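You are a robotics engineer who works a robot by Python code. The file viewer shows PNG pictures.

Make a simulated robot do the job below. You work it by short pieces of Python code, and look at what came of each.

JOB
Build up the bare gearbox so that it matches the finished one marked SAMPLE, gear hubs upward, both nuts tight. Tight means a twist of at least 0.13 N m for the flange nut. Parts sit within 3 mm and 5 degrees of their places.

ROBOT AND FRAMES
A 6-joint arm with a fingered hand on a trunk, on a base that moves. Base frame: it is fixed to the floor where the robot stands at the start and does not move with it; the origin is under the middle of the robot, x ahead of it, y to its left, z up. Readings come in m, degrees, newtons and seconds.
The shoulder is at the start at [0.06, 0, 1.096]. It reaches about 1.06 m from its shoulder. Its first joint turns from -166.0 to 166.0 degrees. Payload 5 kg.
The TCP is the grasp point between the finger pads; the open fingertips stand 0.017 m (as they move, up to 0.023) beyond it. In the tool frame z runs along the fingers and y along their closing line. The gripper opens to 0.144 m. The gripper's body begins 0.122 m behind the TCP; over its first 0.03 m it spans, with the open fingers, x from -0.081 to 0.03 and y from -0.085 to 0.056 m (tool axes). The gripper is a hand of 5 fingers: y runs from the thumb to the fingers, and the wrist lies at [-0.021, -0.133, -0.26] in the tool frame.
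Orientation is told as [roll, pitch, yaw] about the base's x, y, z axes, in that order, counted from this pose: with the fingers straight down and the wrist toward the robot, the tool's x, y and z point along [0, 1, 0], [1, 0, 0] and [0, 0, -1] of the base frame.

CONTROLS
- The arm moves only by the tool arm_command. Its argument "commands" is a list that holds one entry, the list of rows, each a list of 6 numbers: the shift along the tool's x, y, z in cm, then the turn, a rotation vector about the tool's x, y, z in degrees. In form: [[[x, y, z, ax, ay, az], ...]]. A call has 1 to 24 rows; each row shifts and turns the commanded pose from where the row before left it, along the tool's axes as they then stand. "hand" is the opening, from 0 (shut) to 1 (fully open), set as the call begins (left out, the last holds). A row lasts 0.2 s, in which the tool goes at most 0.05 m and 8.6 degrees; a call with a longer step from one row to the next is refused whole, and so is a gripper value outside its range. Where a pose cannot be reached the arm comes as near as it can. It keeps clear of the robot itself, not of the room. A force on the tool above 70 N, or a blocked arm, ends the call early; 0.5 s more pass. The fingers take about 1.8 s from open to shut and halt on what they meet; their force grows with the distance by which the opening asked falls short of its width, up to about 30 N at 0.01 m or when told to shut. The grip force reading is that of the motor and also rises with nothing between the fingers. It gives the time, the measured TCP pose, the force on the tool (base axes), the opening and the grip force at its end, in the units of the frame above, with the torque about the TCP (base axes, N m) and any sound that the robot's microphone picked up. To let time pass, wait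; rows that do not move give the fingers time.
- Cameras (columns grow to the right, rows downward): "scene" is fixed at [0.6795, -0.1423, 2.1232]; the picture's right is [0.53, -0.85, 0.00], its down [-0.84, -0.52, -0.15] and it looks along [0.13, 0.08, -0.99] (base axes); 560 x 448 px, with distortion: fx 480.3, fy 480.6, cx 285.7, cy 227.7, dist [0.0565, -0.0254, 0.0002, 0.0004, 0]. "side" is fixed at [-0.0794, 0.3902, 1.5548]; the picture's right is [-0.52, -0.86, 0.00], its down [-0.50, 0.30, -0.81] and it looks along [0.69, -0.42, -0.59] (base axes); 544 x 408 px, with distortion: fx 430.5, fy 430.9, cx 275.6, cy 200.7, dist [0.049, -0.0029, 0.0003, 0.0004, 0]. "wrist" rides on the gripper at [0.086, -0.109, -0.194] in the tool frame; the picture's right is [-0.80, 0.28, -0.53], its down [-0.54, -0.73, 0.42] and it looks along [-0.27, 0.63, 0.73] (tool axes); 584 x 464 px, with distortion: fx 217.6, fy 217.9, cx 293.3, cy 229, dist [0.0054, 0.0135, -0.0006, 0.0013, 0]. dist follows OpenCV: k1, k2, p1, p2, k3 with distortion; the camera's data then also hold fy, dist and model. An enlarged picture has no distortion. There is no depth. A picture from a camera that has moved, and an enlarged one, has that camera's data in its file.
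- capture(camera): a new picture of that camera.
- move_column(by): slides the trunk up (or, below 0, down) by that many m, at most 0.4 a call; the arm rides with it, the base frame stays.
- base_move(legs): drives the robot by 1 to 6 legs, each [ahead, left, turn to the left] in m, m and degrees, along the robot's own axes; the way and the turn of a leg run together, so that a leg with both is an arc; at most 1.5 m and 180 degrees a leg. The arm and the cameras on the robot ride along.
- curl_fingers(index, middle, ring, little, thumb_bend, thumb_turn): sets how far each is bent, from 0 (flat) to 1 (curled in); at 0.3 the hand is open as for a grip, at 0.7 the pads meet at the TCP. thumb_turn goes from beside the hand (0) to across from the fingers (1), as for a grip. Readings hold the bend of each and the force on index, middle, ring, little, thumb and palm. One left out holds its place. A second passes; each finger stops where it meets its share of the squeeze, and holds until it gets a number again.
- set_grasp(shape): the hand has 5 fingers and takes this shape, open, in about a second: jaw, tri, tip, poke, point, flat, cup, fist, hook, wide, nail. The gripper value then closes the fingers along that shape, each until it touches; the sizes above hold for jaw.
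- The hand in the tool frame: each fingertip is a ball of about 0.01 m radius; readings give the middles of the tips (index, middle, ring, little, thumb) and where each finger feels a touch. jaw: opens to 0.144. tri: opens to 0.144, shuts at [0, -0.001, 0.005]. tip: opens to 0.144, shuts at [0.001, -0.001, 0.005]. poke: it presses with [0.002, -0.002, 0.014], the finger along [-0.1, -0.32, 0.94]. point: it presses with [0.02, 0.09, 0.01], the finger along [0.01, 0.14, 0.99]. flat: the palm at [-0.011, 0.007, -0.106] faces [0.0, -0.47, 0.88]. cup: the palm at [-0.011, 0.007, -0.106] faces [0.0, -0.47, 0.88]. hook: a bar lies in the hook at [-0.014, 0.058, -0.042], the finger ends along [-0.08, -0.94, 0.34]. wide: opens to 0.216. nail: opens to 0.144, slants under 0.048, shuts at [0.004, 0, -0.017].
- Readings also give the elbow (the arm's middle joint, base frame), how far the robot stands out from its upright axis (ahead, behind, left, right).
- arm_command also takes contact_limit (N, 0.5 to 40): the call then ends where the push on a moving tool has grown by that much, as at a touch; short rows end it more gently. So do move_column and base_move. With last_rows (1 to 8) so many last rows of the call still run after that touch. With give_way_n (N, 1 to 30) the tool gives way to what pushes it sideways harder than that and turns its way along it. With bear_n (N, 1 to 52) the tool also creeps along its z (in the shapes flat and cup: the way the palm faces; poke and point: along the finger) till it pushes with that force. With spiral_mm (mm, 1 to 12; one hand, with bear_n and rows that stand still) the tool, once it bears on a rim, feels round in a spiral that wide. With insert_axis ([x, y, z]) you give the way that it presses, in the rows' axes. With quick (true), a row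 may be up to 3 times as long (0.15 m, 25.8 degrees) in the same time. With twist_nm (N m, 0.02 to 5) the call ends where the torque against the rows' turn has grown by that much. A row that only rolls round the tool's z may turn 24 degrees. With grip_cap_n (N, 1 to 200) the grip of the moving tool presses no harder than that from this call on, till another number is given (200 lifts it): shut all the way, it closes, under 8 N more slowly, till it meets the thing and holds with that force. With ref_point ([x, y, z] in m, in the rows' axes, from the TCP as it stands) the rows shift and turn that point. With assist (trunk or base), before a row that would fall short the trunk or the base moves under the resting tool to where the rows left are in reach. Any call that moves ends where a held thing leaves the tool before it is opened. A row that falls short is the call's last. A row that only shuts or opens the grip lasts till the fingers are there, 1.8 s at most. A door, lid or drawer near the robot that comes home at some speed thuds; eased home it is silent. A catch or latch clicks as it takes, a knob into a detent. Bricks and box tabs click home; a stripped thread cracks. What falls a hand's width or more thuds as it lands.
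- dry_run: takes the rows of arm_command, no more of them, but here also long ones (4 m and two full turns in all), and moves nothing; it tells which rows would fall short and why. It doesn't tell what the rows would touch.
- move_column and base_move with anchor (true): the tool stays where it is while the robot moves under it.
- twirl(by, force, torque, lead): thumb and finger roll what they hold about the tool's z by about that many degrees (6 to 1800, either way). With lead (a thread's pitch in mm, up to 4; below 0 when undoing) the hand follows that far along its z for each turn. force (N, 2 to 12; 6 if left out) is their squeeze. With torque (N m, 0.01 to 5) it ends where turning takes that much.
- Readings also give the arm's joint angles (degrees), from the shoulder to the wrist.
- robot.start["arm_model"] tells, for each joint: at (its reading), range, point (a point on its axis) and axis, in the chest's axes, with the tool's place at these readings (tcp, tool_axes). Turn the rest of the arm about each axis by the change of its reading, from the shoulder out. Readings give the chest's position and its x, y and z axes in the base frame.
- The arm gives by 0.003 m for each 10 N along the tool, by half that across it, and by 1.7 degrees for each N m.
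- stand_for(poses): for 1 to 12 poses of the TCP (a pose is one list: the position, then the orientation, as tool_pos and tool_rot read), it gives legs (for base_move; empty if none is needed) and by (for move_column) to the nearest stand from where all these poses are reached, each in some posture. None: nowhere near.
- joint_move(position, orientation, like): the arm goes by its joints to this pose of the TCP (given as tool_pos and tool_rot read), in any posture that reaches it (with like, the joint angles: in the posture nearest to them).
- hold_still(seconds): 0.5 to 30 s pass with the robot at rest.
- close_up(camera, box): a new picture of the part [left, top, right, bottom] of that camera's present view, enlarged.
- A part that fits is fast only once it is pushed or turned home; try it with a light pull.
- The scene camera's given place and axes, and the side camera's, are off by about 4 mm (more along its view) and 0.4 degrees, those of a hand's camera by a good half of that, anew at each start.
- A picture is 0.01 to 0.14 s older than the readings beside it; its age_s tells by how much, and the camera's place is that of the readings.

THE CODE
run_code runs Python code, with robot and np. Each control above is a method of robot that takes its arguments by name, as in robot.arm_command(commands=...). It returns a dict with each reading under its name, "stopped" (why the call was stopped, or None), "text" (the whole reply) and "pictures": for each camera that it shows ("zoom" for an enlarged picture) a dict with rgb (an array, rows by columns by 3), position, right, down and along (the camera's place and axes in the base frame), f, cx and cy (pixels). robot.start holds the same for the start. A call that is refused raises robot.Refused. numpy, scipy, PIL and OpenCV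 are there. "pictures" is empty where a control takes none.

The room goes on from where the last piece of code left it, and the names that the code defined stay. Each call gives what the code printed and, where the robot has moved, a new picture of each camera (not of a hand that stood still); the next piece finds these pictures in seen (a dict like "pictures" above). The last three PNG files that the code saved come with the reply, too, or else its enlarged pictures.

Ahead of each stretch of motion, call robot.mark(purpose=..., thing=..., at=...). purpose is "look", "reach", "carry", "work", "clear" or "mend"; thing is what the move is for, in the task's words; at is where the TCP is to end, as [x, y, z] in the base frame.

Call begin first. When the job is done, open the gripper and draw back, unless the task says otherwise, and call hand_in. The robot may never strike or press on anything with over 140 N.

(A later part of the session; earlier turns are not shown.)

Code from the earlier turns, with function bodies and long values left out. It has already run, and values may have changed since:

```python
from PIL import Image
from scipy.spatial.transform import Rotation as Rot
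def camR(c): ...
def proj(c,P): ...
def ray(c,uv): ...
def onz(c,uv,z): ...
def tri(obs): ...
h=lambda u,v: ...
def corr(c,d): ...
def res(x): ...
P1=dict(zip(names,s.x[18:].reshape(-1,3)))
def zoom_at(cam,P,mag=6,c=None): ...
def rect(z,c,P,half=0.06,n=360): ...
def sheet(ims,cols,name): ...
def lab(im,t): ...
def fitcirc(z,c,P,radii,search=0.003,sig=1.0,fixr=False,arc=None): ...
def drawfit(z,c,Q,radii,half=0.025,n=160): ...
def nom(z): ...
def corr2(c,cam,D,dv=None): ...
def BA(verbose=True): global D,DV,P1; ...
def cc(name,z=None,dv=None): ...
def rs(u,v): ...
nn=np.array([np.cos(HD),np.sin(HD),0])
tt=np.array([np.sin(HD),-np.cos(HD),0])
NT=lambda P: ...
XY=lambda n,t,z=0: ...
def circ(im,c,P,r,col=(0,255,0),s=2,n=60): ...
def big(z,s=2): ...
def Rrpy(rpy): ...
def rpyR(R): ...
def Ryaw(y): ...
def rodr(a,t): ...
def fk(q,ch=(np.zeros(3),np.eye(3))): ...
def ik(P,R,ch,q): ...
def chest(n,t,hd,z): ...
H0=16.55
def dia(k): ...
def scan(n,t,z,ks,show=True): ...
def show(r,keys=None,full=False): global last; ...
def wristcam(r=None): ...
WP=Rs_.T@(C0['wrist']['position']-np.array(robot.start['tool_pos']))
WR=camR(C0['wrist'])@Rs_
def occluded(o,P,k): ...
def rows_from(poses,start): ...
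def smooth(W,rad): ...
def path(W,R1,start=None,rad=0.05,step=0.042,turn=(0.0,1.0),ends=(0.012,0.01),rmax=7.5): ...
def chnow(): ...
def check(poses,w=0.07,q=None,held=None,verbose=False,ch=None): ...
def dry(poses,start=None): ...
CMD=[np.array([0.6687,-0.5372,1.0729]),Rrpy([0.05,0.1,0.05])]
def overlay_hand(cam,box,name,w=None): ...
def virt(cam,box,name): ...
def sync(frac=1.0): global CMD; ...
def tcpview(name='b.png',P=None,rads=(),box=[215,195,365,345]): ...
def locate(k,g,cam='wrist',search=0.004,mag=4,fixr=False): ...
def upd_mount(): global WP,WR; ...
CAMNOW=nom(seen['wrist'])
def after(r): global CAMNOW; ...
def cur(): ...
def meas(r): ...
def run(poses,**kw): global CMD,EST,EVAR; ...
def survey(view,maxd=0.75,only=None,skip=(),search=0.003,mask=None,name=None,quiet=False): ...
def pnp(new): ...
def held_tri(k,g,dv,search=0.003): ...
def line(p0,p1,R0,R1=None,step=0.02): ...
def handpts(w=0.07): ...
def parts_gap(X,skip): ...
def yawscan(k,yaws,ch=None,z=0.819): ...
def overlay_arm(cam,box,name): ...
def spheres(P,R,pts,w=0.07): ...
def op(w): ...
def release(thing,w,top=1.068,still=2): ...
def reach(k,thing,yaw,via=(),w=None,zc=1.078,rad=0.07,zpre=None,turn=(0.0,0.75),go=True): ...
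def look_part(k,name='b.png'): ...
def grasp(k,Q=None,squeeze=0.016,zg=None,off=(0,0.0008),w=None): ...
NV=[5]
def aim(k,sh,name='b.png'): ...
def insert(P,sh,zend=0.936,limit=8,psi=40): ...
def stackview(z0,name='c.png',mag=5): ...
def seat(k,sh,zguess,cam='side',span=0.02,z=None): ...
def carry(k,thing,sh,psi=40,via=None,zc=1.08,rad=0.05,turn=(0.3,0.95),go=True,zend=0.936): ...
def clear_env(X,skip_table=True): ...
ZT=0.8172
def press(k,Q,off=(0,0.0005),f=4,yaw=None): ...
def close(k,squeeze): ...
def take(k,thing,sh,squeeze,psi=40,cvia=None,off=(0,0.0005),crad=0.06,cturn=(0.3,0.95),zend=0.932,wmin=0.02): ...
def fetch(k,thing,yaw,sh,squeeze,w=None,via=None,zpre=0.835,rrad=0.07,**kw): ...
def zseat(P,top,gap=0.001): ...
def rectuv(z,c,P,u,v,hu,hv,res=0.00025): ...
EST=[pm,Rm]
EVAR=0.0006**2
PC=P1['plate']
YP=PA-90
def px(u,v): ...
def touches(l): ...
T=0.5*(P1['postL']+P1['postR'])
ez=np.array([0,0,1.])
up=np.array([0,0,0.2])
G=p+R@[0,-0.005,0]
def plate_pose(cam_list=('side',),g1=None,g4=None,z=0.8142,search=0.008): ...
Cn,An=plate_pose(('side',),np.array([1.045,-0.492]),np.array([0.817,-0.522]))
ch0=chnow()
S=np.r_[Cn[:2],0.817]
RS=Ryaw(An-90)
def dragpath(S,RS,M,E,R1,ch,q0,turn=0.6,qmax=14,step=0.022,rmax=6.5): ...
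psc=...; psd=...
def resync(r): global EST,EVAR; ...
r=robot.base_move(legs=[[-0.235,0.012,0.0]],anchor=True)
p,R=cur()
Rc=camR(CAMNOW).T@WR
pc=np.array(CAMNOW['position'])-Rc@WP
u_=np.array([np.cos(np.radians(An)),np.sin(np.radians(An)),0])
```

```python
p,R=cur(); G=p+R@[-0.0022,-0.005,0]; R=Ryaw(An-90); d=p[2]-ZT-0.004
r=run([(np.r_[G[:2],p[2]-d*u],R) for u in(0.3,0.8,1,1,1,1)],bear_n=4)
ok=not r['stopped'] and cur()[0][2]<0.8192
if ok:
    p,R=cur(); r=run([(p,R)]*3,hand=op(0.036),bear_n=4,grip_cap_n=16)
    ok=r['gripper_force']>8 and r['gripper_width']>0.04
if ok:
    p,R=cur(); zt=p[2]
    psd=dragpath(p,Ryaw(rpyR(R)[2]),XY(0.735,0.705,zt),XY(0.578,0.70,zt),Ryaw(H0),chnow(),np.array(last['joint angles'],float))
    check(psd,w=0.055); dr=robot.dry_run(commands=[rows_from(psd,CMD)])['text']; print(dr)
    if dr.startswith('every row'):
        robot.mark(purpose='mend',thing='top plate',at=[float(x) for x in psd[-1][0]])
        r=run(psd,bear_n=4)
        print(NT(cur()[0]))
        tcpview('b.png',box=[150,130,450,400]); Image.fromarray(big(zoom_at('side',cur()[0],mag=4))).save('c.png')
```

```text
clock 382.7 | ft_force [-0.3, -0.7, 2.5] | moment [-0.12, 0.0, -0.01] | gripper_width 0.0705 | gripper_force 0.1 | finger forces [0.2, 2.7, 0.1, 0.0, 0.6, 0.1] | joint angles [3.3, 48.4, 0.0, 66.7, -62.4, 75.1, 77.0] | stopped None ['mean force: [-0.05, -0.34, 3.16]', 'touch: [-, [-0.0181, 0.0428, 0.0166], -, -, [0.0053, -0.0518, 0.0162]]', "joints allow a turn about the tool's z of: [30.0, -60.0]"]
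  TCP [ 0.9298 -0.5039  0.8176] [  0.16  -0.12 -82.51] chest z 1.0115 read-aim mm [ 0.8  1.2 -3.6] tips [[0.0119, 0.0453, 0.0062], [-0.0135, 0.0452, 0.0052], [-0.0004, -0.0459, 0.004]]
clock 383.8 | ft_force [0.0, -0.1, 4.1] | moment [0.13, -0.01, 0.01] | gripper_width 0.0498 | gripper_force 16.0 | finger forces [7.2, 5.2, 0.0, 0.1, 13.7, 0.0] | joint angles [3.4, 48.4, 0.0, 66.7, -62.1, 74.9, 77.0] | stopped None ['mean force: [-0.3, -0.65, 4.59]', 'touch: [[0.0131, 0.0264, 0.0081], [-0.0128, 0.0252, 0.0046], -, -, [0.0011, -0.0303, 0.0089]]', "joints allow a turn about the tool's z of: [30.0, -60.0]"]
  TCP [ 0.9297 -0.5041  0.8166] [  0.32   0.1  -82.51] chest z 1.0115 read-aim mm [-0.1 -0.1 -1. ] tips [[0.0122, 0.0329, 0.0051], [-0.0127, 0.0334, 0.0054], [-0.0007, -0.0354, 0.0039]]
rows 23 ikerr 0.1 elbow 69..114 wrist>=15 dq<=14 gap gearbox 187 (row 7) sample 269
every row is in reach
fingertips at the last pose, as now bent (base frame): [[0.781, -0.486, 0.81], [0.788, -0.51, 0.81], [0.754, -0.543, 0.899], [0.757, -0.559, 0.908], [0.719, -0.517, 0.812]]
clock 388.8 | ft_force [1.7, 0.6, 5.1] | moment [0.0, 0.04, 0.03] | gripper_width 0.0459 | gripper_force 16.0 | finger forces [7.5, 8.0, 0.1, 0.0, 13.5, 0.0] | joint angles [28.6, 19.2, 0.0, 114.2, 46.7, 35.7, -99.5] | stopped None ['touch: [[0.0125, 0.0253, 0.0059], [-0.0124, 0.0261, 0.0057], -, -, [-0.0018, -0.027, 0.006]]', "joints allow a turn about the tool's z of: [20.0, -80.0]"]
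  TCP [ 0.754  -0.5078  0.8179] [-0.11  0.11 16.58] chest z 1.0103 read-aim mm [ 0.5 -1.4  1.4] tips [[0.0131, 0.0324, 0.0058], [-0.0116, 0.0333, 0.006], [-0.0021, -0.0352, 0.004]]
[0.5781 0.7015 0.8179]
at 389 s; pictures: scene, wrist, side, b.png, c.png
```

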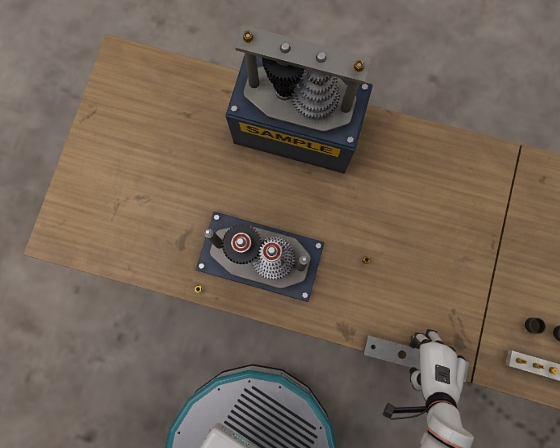

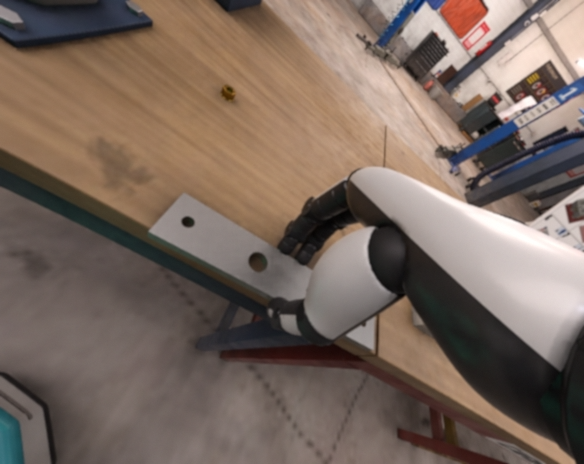

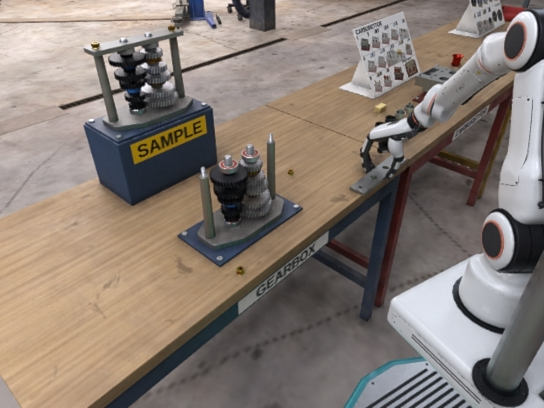

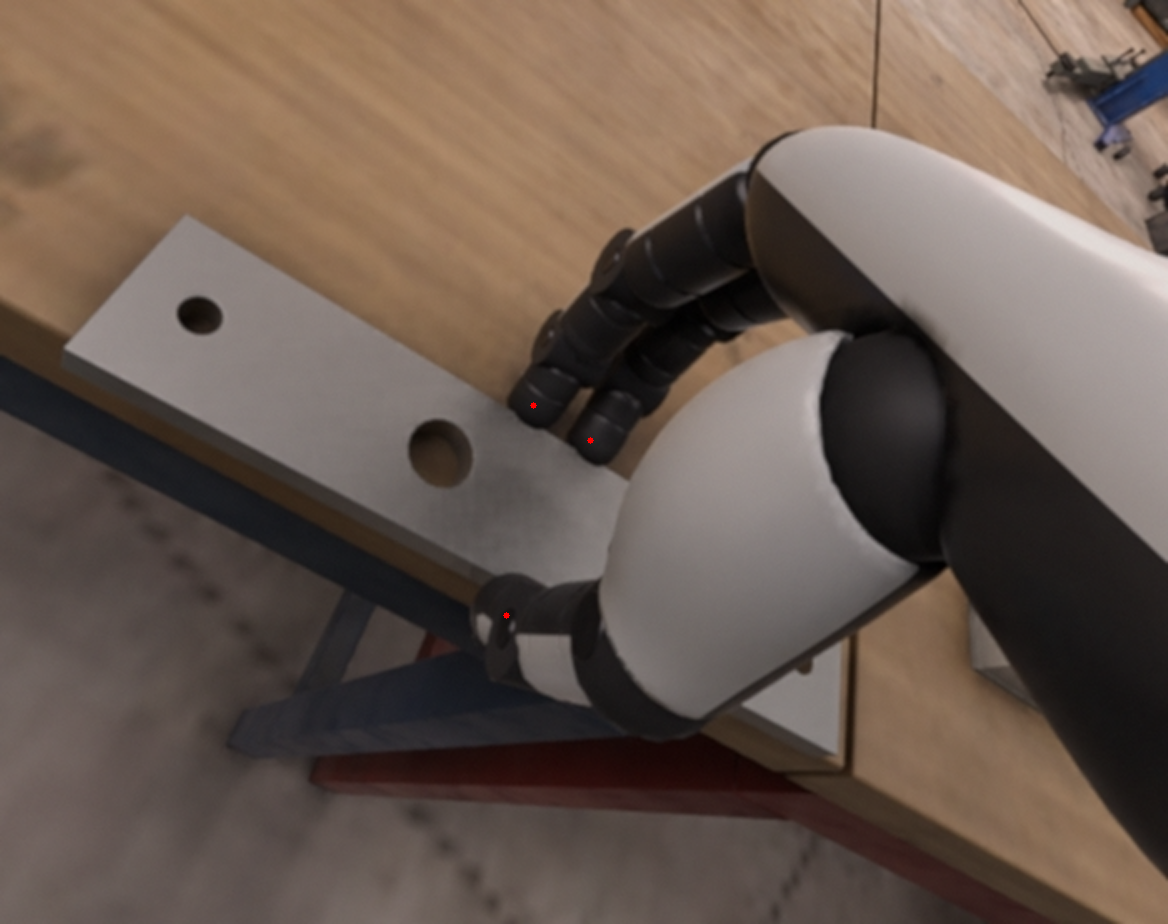

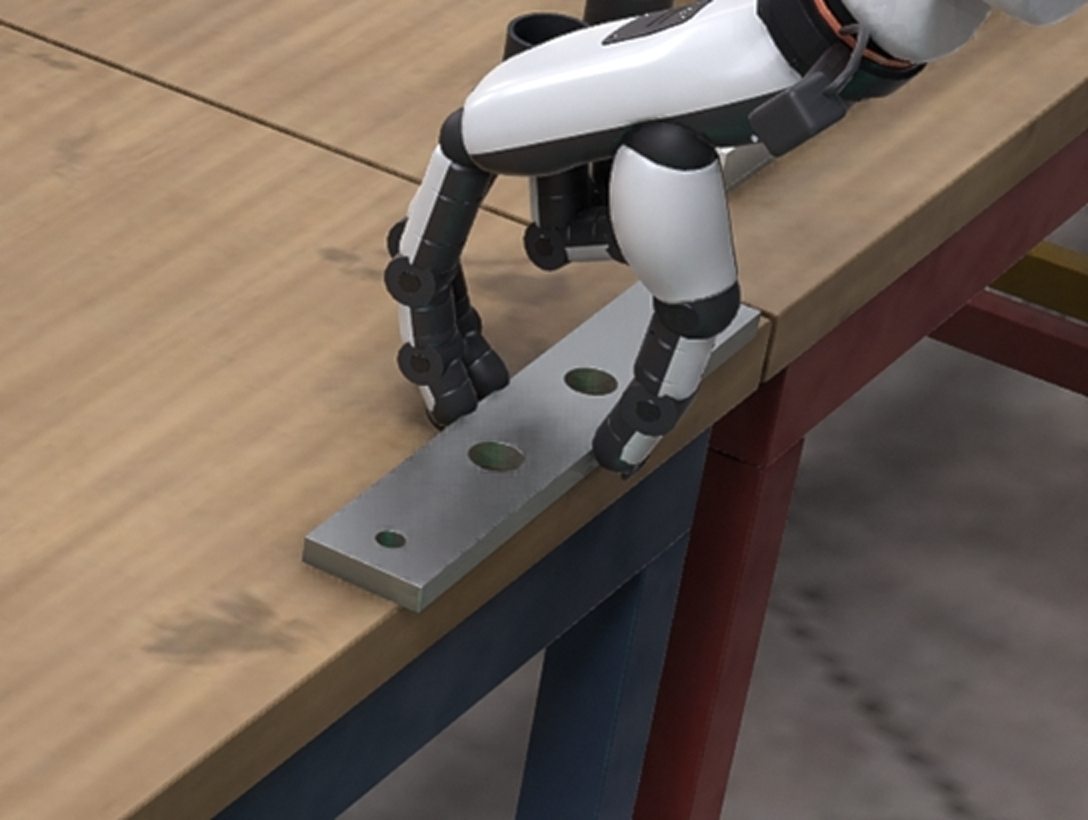

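```python
p,R=cur()
Cn,An=plate_pose(('side',),p+R@[0.1148,0,0],p+R@[-0.1148,0,0],search=0.006) if False else (None,None)
Rc=camR(CAMNOW).T@WR; pc=np.array(CAMNOW['position'])-Rc@WP; hs={}
for k,s in(('h1',0.1148),('h2',0.0374),('h3',-0.0374)):
    g=p+R@[s,0,0]; g[2]=0.8142
    Q,rr,sc,im,z,c=locate(k,g,cam='side',search=0.005); hs[k]=Q; print(k,'side',NT(Q).round(4),round(sc,1),'in tool',(R.T@(Q-p)*1000).round(1))
    if k!='h3':
        Q,rr,sc,im,z,c=locate(k,g,cam='wrist',search=0.005); print('   wrist',round(sc,1),'in tool',(Rc.T@(Q-pc)*1000).round(1))
def Rx(a): return Rot.from_rotvec([np.radians(a),0,0]).as_matrix()
PHI=-3.2
```

```text
h1 side [0.5757 0.5873 0.8142] 4.2 in tool [114.3  -2.3   3.5]
   wrist 4.1 in tool [113.   -2.7   3.2]
h2 side [0.5775 0.6643 0.8142] 3.0 in tool [37.2 -0.6  3.7]
   wrist 3.2 in tool [35.8 -1.   3.3]
h3 side [0.5792 0.7395 0.8142] 4.6 in tool [-38.    1.1   3.8]
at 389 s; pictures: 961_zoom.png, 963_zoom.png, 964_zoom.png
```

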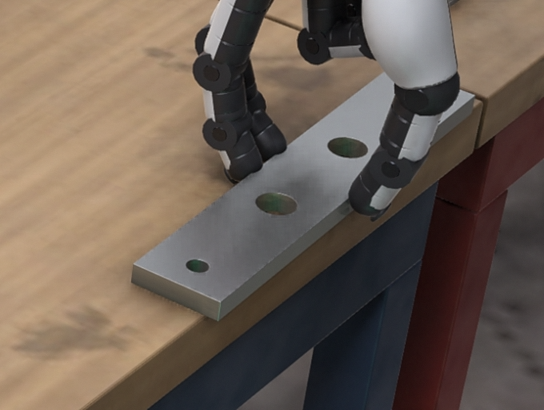

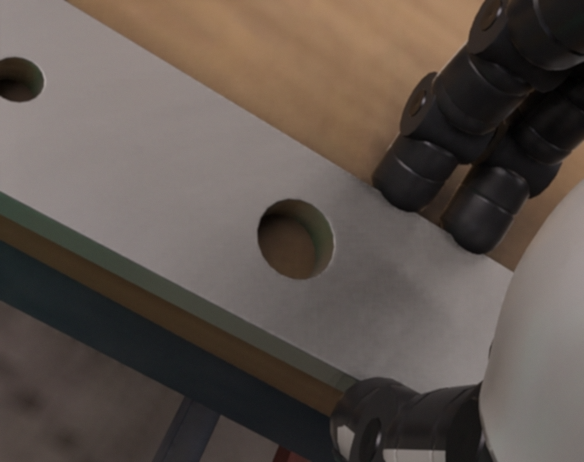

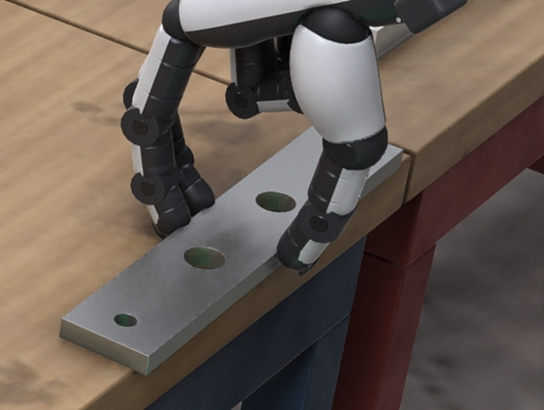

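```python
p,R=cur(); G=p+R@[-0.001,-0.0008,0]; RG_=Ryaw(17.6)@Rx(PHI)
robot.mark(purpose='reach',thing='top plate',at=[float(G[0]),float(G[1]),0.8152])
Rm_=Ryaw(17.1)@Rx(PHI/2)
r=run([(p,R),(0.5*(p+G)-[0,0,0.0008],Rm_)]+[(G-[0,0,0.002],RG_)]*5,hand=op(0.060),bear_n=6,grip_cap_n=200)
if not r['stopped'] and cur()[0][2]<0.8172:
    p,R=cur(); r=run([(p,R)]*4,hand=op(0.034),bear_n=6)
W0=tcpview('b.png',box=[200,190,370,360]); S0=zoom_at('side',cur()[0]); Image.fromarray(big(S0)).save('c.png')
```

```text
clock 391.5 | ft_force [1.2, 0.0, 2.4] | moment [-0.02, -0.17, -0.03] | gripper_width 0.0626 | gripper_force 0.1 | finger forces [0.0, 3.1, 0.0, 0.1, 0.0, 0.0] | joint angles [30.1, 19.3, 0.0, 115.9, 54.7, 36.8, -109.6] | stopped None ['mean force: [0.67, -0.08, 3.35]', 'touch: [-, [-0.0177, 0.039, 0.0173], -, -, -]', "joints allow a turn about the tool's z of: [30.0, -80.0]"]
  TCP [ 0.7532 -0.5088  0.8147] [-0.09 -3.03 17.37] chest z 1.0103 read-aim mm [-0.3  0.1 -1.3] tips [[0.0118, 0.0416, 0.0052], [-0.0127, 0.0411, 0.0062], [-0.0001, -0.0423, 0.0041]]
clock 393.3 | ft_force [2.8, 0.7, 6.0] | moment [0.11, -0.18, -0.01] | gripper_width 0.0461 | gripper_force 30.1 | finger forces [16.8, 15.8, 0.0, 0.1, 26.0, 0.1] | joint angles [30.2, 19.3, 0.0, 116.0, 55.0, 37.0, -109.9] | stopped None ['mean force: [1.97, -0.04, 6.09]', 'touch: [[0.0127, 0.0296, 0.0078], [-0.0132, 0.0271, 0.006], -, -, [0.0007, -0.0246, 0.0034]]', "joints allow a turn about the tool's z of: [30.0, -80.0]"]
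  TCP [ 0.7525 -0.5081  0.8147] [ 0.16 -3.21 17.37] chest z 1.0103 read-aim mm [-0.7  0.8  0. ] tips [[0.0118, 0.0341, 0.0048], [-0.0123, 0.0343, 0.0056], [-0.0005, -0.0332, 0.0039]]
at 393 s; pictures: scene, wrist, side, b.png, c.png
```

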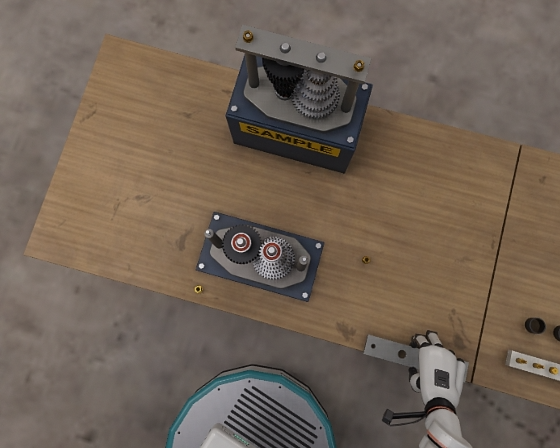

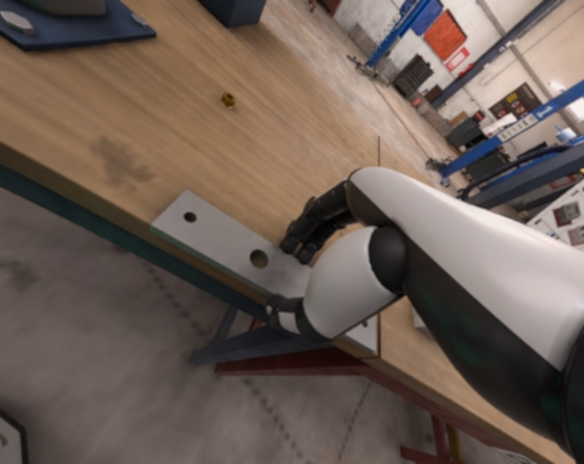

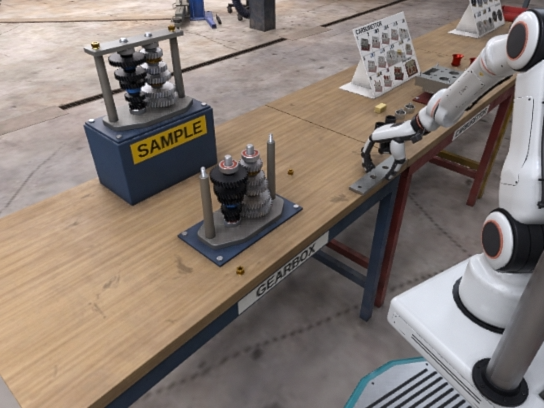

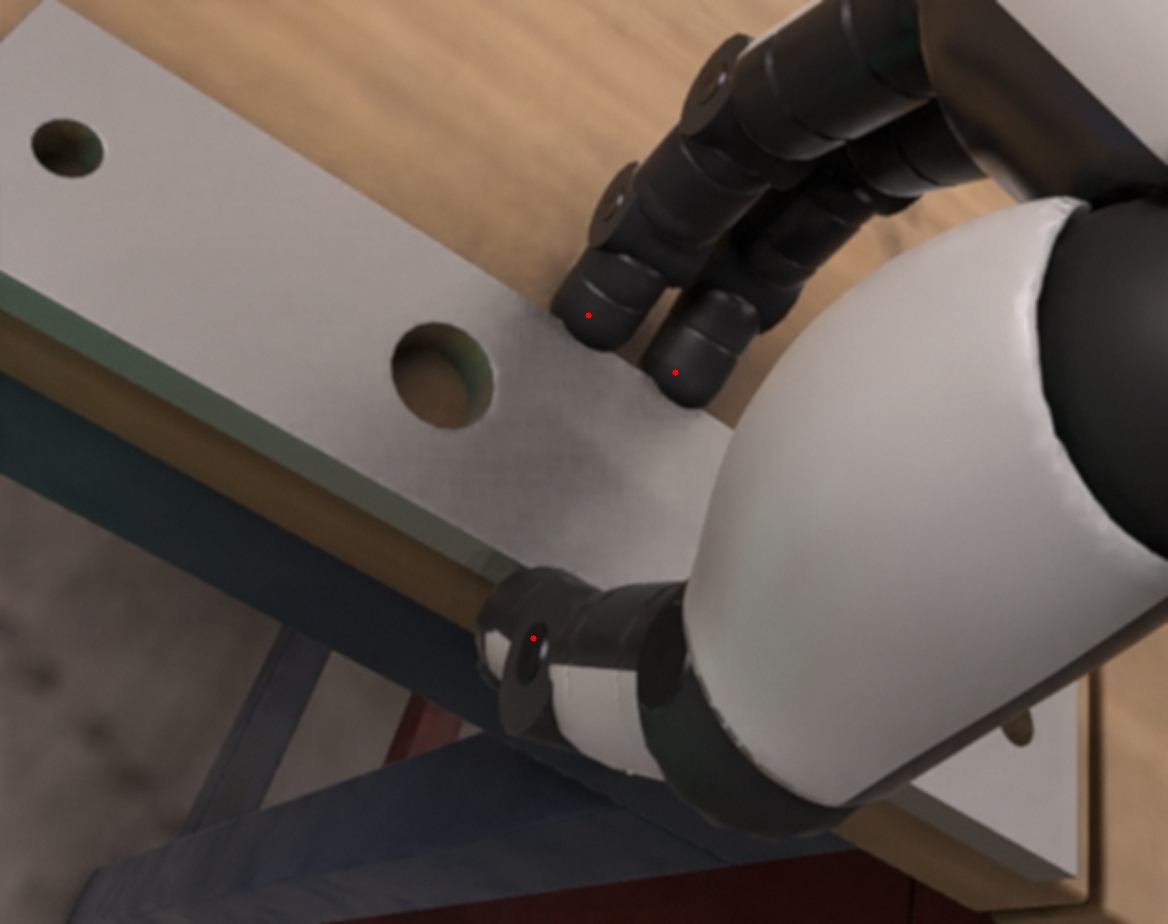

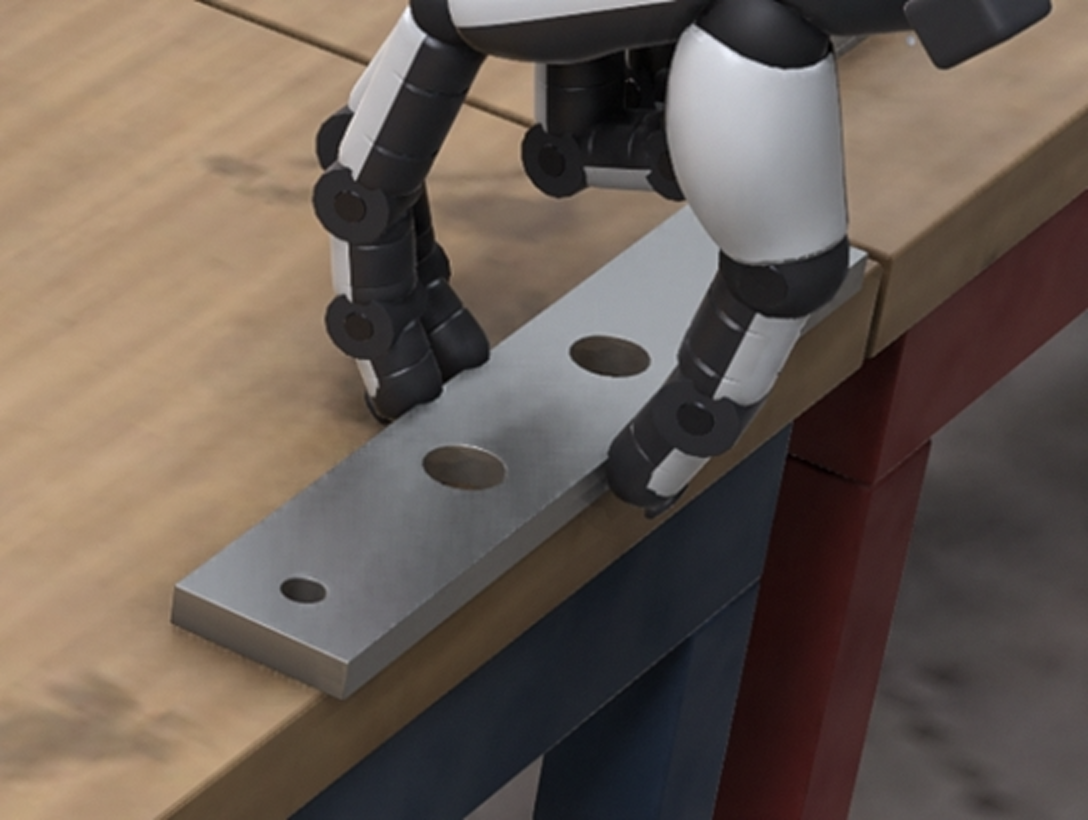

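```python
p,R=cur(); T=0.5*(P1['postL']+P1['postR'])
robot.mark(purpose='carry',thing='top plate',at=[float(T[0]),float(T[1]),1.023])
r=run([(p+dz*ez+dn*nn,R) for dz,dn in((0.002,0),(0.005,0),(0.009,0),(0.014,0.003),(0.018,0.012),(0.021,0.024),(0.022,0.032))])
W1=tcpview('b.png',box=[200,190,370,360]); S1=zoom_at('side',cur()[0]); Image.fromarray(big(S1)).save('c.png')
Image.fromarray(np.dstack([big(W0)[...,1],big(W1)[...,1],big(W1)[...,1]])).save('a.png')
```

```text
clock 395.1 | ft_force [0.2, -0.3, -3.7] | moment [0.02, 0.01, 0.0] | gripper_width 0.0452 | gripper_force 29.9 | finger forces [13.2, 13.9, 0.0, 0.0, 27.1, 0.1] | joint angles [27.5, 20.5, 0.0, 110.6, 48.2, 37.7, -100.9] | stopped None ['touch: [[0.0123, 0.0251, 0.0046], [-0.0115, 0.0257, 0.0045], -, -, [-0.0004, -0.0254, 0.0042]]', "joints allow a turn about the tool's z of: [20.0, -80.0]"]
  TCP [ 0.7835 -0.4995  0.835 ] [ 0.18 -2.87 17.69] chest z 1.0103 read-aim mm [ 0.5 -0.9 -3.2] tips [[0.0118, 0.0334, 0.0052], [-0.0123, 0.0332, 0.0051], [-0.0005, -0.0341, 0.0044]]
at 395 s; pictures: scene, wrist, side, b.png, c.png, a.png
```

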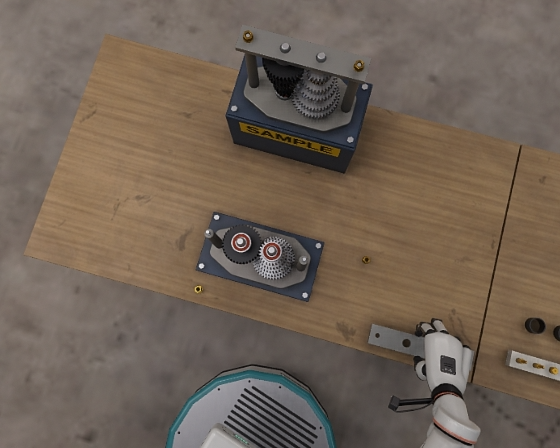

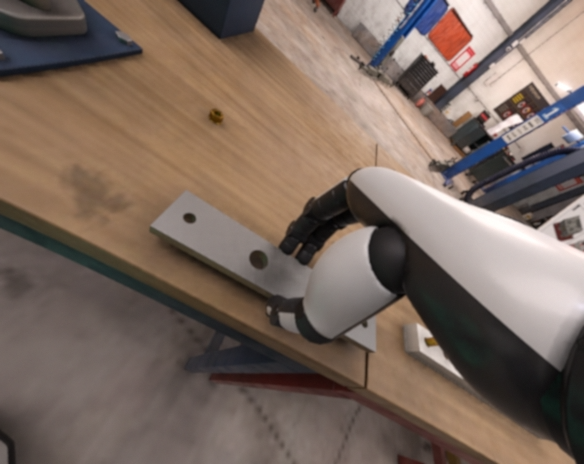

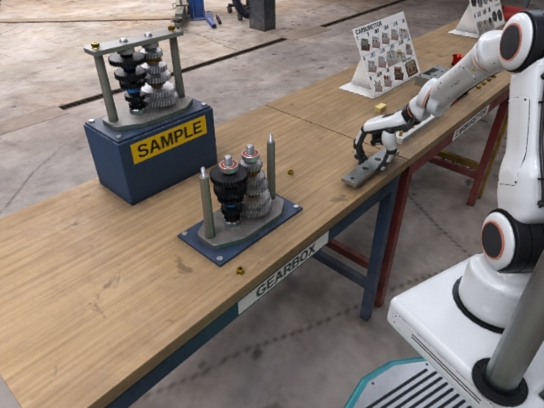

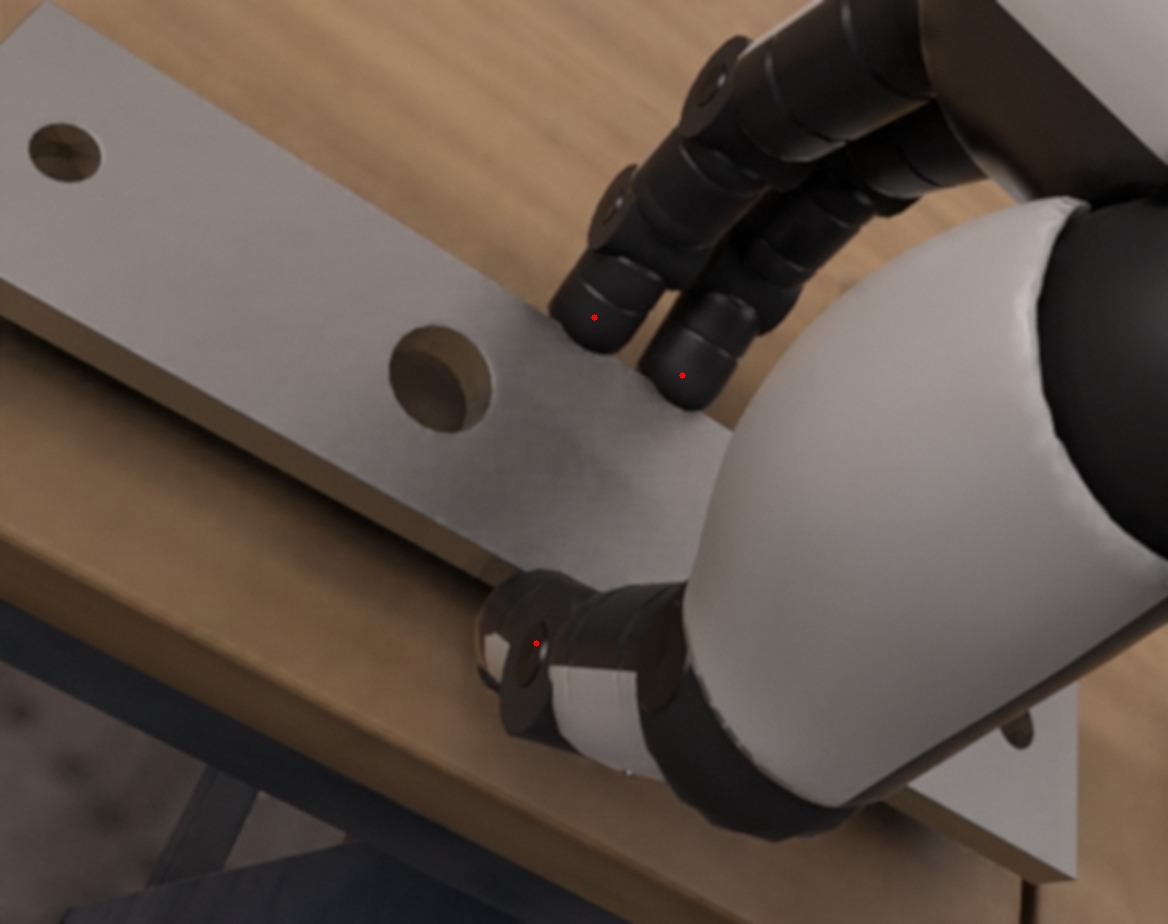

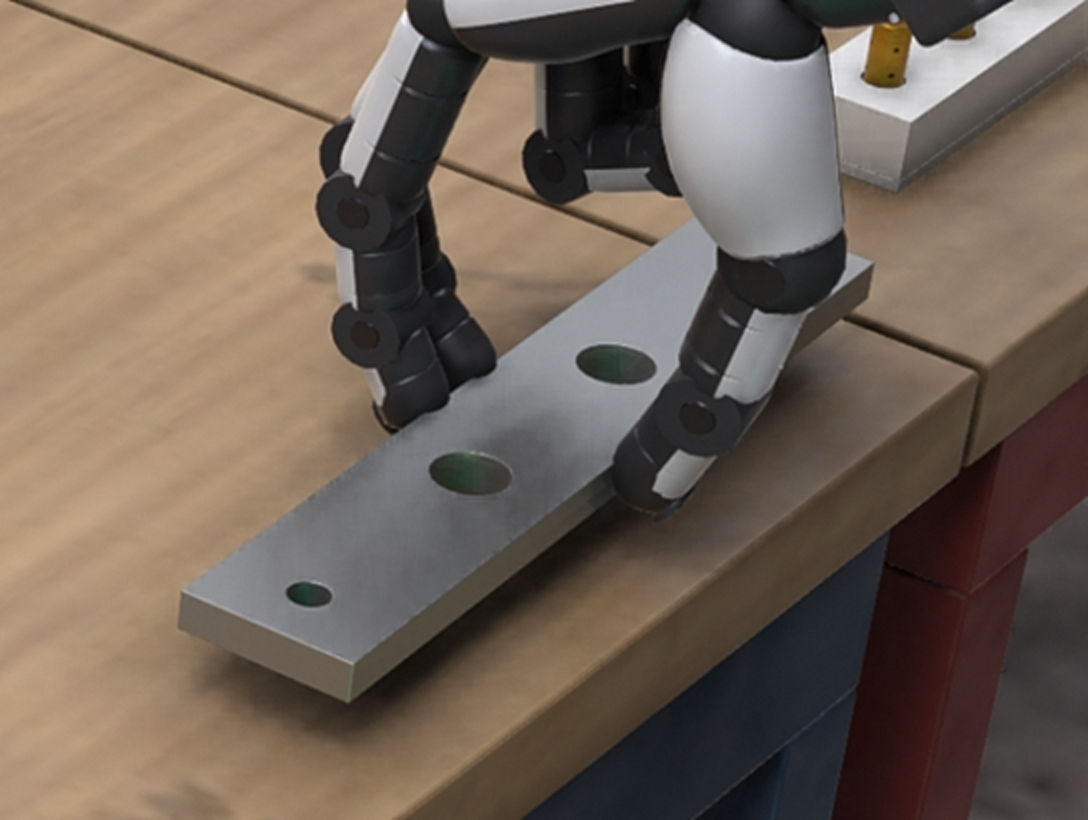

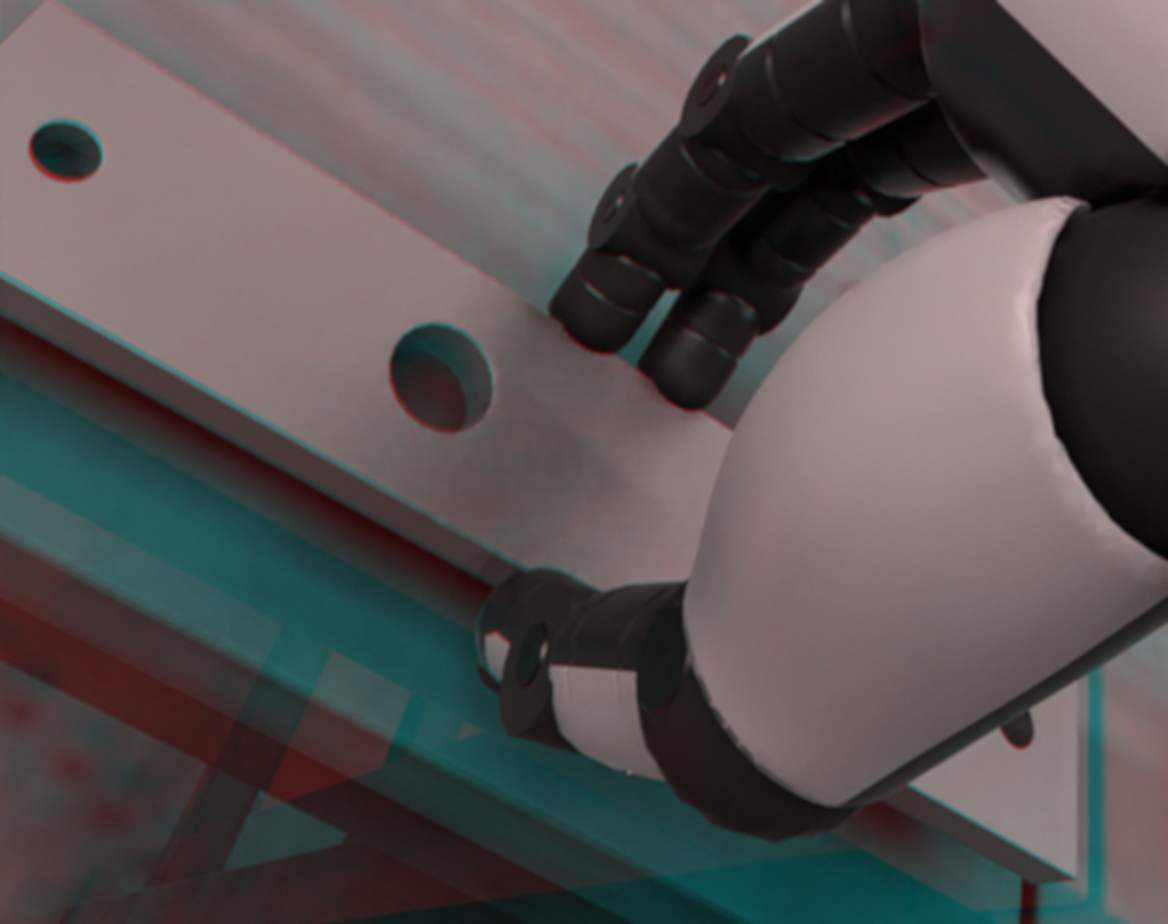

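```python
def plate_in_hand(tag,name='b.png',use_pnp=True):
    p,R=cur(); dv=None
    if use_pnp:
        NV[0]+=1; new=survey('v%d'%NV[0],maxd=0.6,quiet=True); dv=pnp(new)
    out={}; ims=[]
    for k,s in(('h1',0.1148),('h2',0.0374),('h3',-0.0374),('h4',-0.1148)):
        g=p+R@(HIN[k] if k in HIN else [s-0.001,0.0,0.0025]); obs=[]; tx=''
        for cam in ('wrist','side','scene'):
            if cam=='wrist' and k in('h3','h4'): continue
            zz=zoom_at(cam,g,mag=4 if cam=='wrist' else 6,c=cc('wrist',CAMNOW) if cam=='wrist' else None); c=cc(cam,zz,dv if cam=='wrist' else None)
            Q,rr,sc=fitcirc(zz,c,g,[0.0057 if k in('h1','h4') else 0.0107],search=0.004,sig=1.5 if cam=='wrist' else 1,fixr=True)
            tx+=' %s %.1f'%(cam,sc); ims.append(lab(drawfit(zz,c,Q,rr,0.02,200),k+' '+cam))
            out[k,cam]=(c,proj(c,Q)[0],sc,Q)
        print(k,tx)
    sheet(ims,5,name); return out,dv
HIN={}
o,dv=plate_in_hand('a')
p,R=cur()
for k in('h1','h2'):
    for cams in(('wrist','side'),('scene','side'),('wrist','side','scene')):
        Q,e=tri([o[k,c][:2] for c in cams]); print(k,cams,NT(Q).round(4),np.round(e,4),'tool',(R.T@(Q-p)*1000).round(1))
```

```text
pnp n=2 [0.2 0.5 0.1] [-0.03 -0.03  0.04] res [0.5 0.3]
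h1  wrist 3.7 side 4.3 scene 4.6
h2  wrist 3.2 side 3.4 scene 4.3
h3  side 4.6 scene 0.9
h4  side 2.2 scene 1.1
h1 ('wrist', 'side') [0.6078 0.5874 0.8324] [0. 0.] tool [114.6   1.2   3. ]
h1 ('scene', 'side') [0.6076 0.5871 0.8326] [0. 0.] tool [114.8   1.    2.8]
h1 ('wrist', 'side', 'scene') [0.6077 0.5872 0.8325] [0.0001 0.     0.0002] tool [114.7   1.1   2.9]
h2 ('wrist', 'side') [0.6094 0.6646 0.8326] [0.0001 0.0001] tool [37.4  1.2  2.6]
h2 ('scene', 'side') [0.6092 0.6645 0.8326] [0. 0.] tool [37.4  1.1  2.5]
h2 ('wrist', 'side', 'scene') [0.6093 0.6645 0.8327] [0.0001 0.0001 0.0001] tool [37.4  1.1  2.4]
at 395 s; pictures: b.png
```

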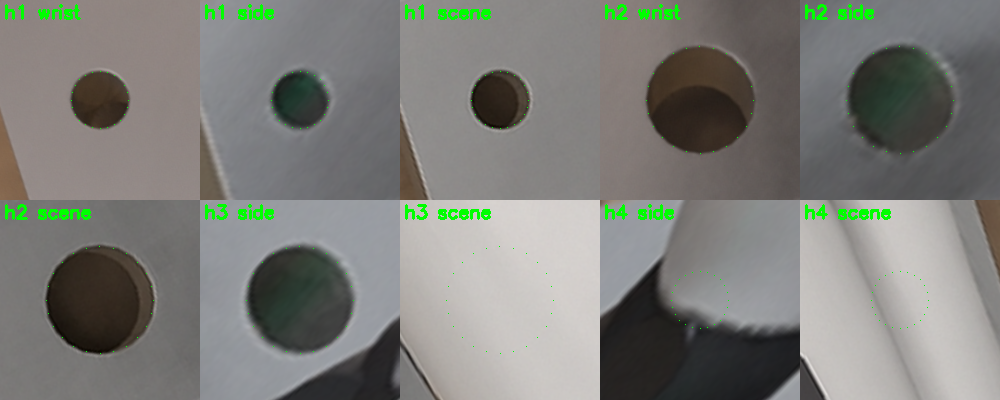

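```python
HIN={'h1':np.array([0.1147,0.0011,0.0029]),'h2':np.array([0.0374,0.0011,0.0024]),'h3':np.array([-0.0374,0.0011,0.002]),'h4':np.array([-0.1147,0.0011,0.0015])}
def plategap(ps):
    xs=np.linspace(-0.1345,0.1345,28); L=np.array([[x,y,0.010] for x in xs for y in(-0.02,0,0.02)])
    g=[clear_env(np.c_[L@R_.T+P_,np.full(len(L),0.007)])['gb'] for P_,R_ in ps]; print('plate gap to gearbox',(np.array(g)*1000).round(0))
RT=Ryaw(16.55)@Rx(PHI)
p,R=cur()
ps=path([XY(0.69,0.615,0.868)],RT,ends=(0.008,0.008),step=0.025); check(ps,w=0.055); plategap(ps)
r=run(ps)
W2=tcpview('b.png',box=[200,190,370,360])
Image.fromarray(np.dstack([big(W1)[...,1],big(W2)[...,1],big(W2)[...,1]])).save('a.png')
def hole_px(W):
    c=cc('wrist',W); out=[]
    Rc=camR(W).T@WR; pc=np.array(W['position'])-Rc@WP
    for k,rad in(('h1',0.0057),('h2',0.0107)):
        Q,rr,sc=fitcirc(W,c,pc+Rc@HIN[k],[rad],search=0.003,sig=1.5); out.append(proj(c,Q)[0])
    return np.array(out)
print(hole_px(W1).round(2),hole_px(W2).round(2))
```

```text
rows 6 ikerr 0.0 elbow 108..111 wrist>=29 dq<=5 gap gearbox 211 (row 5) sample 325
plate gap to gearbox [209. 187. 166. 145. 126. 116.]
clock 396.7 | ft_force [-0.3, 0.6, -3.7] | moment [0.0, -0.01, 0.0] | gripper_width 0.0451 | gripper_force 30.3 | finger forces [13.4, 14.1, 0.0, 0.0, 27.5, 0.0] | joint angles [13.6, 18.6, 0.0, 107.9, 41.4, 29.4, -77.5] | stopped None ['touch: [[0.0116, 0.026, 0.0049], [-0.0128, 0.0251, 0.0048], -, -, [-0.0012, -0.0264, 0.0037]]', "joints allow a turn about the tool's z of: [10.0, -90.0]"]
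  TCP [ 0.8365 -0.3924  0.8676] [-0.13 -3.09 16.64] chest z 1.0106 read-aim mm [-0.1  0.9 -0.6] tips [[0.0118, 0.0334, 0.0052], [-0.0137, 0.0331, 0.005], [-0.001, -0.0338, 0.0033]]
[[ 32.16  75.83]
 [220.28 188.55]] [[ 32.43  77.36]
 [220.82 189.19]]
at 397 s; pictures: scene, wrist, side, b.png, a.png
```

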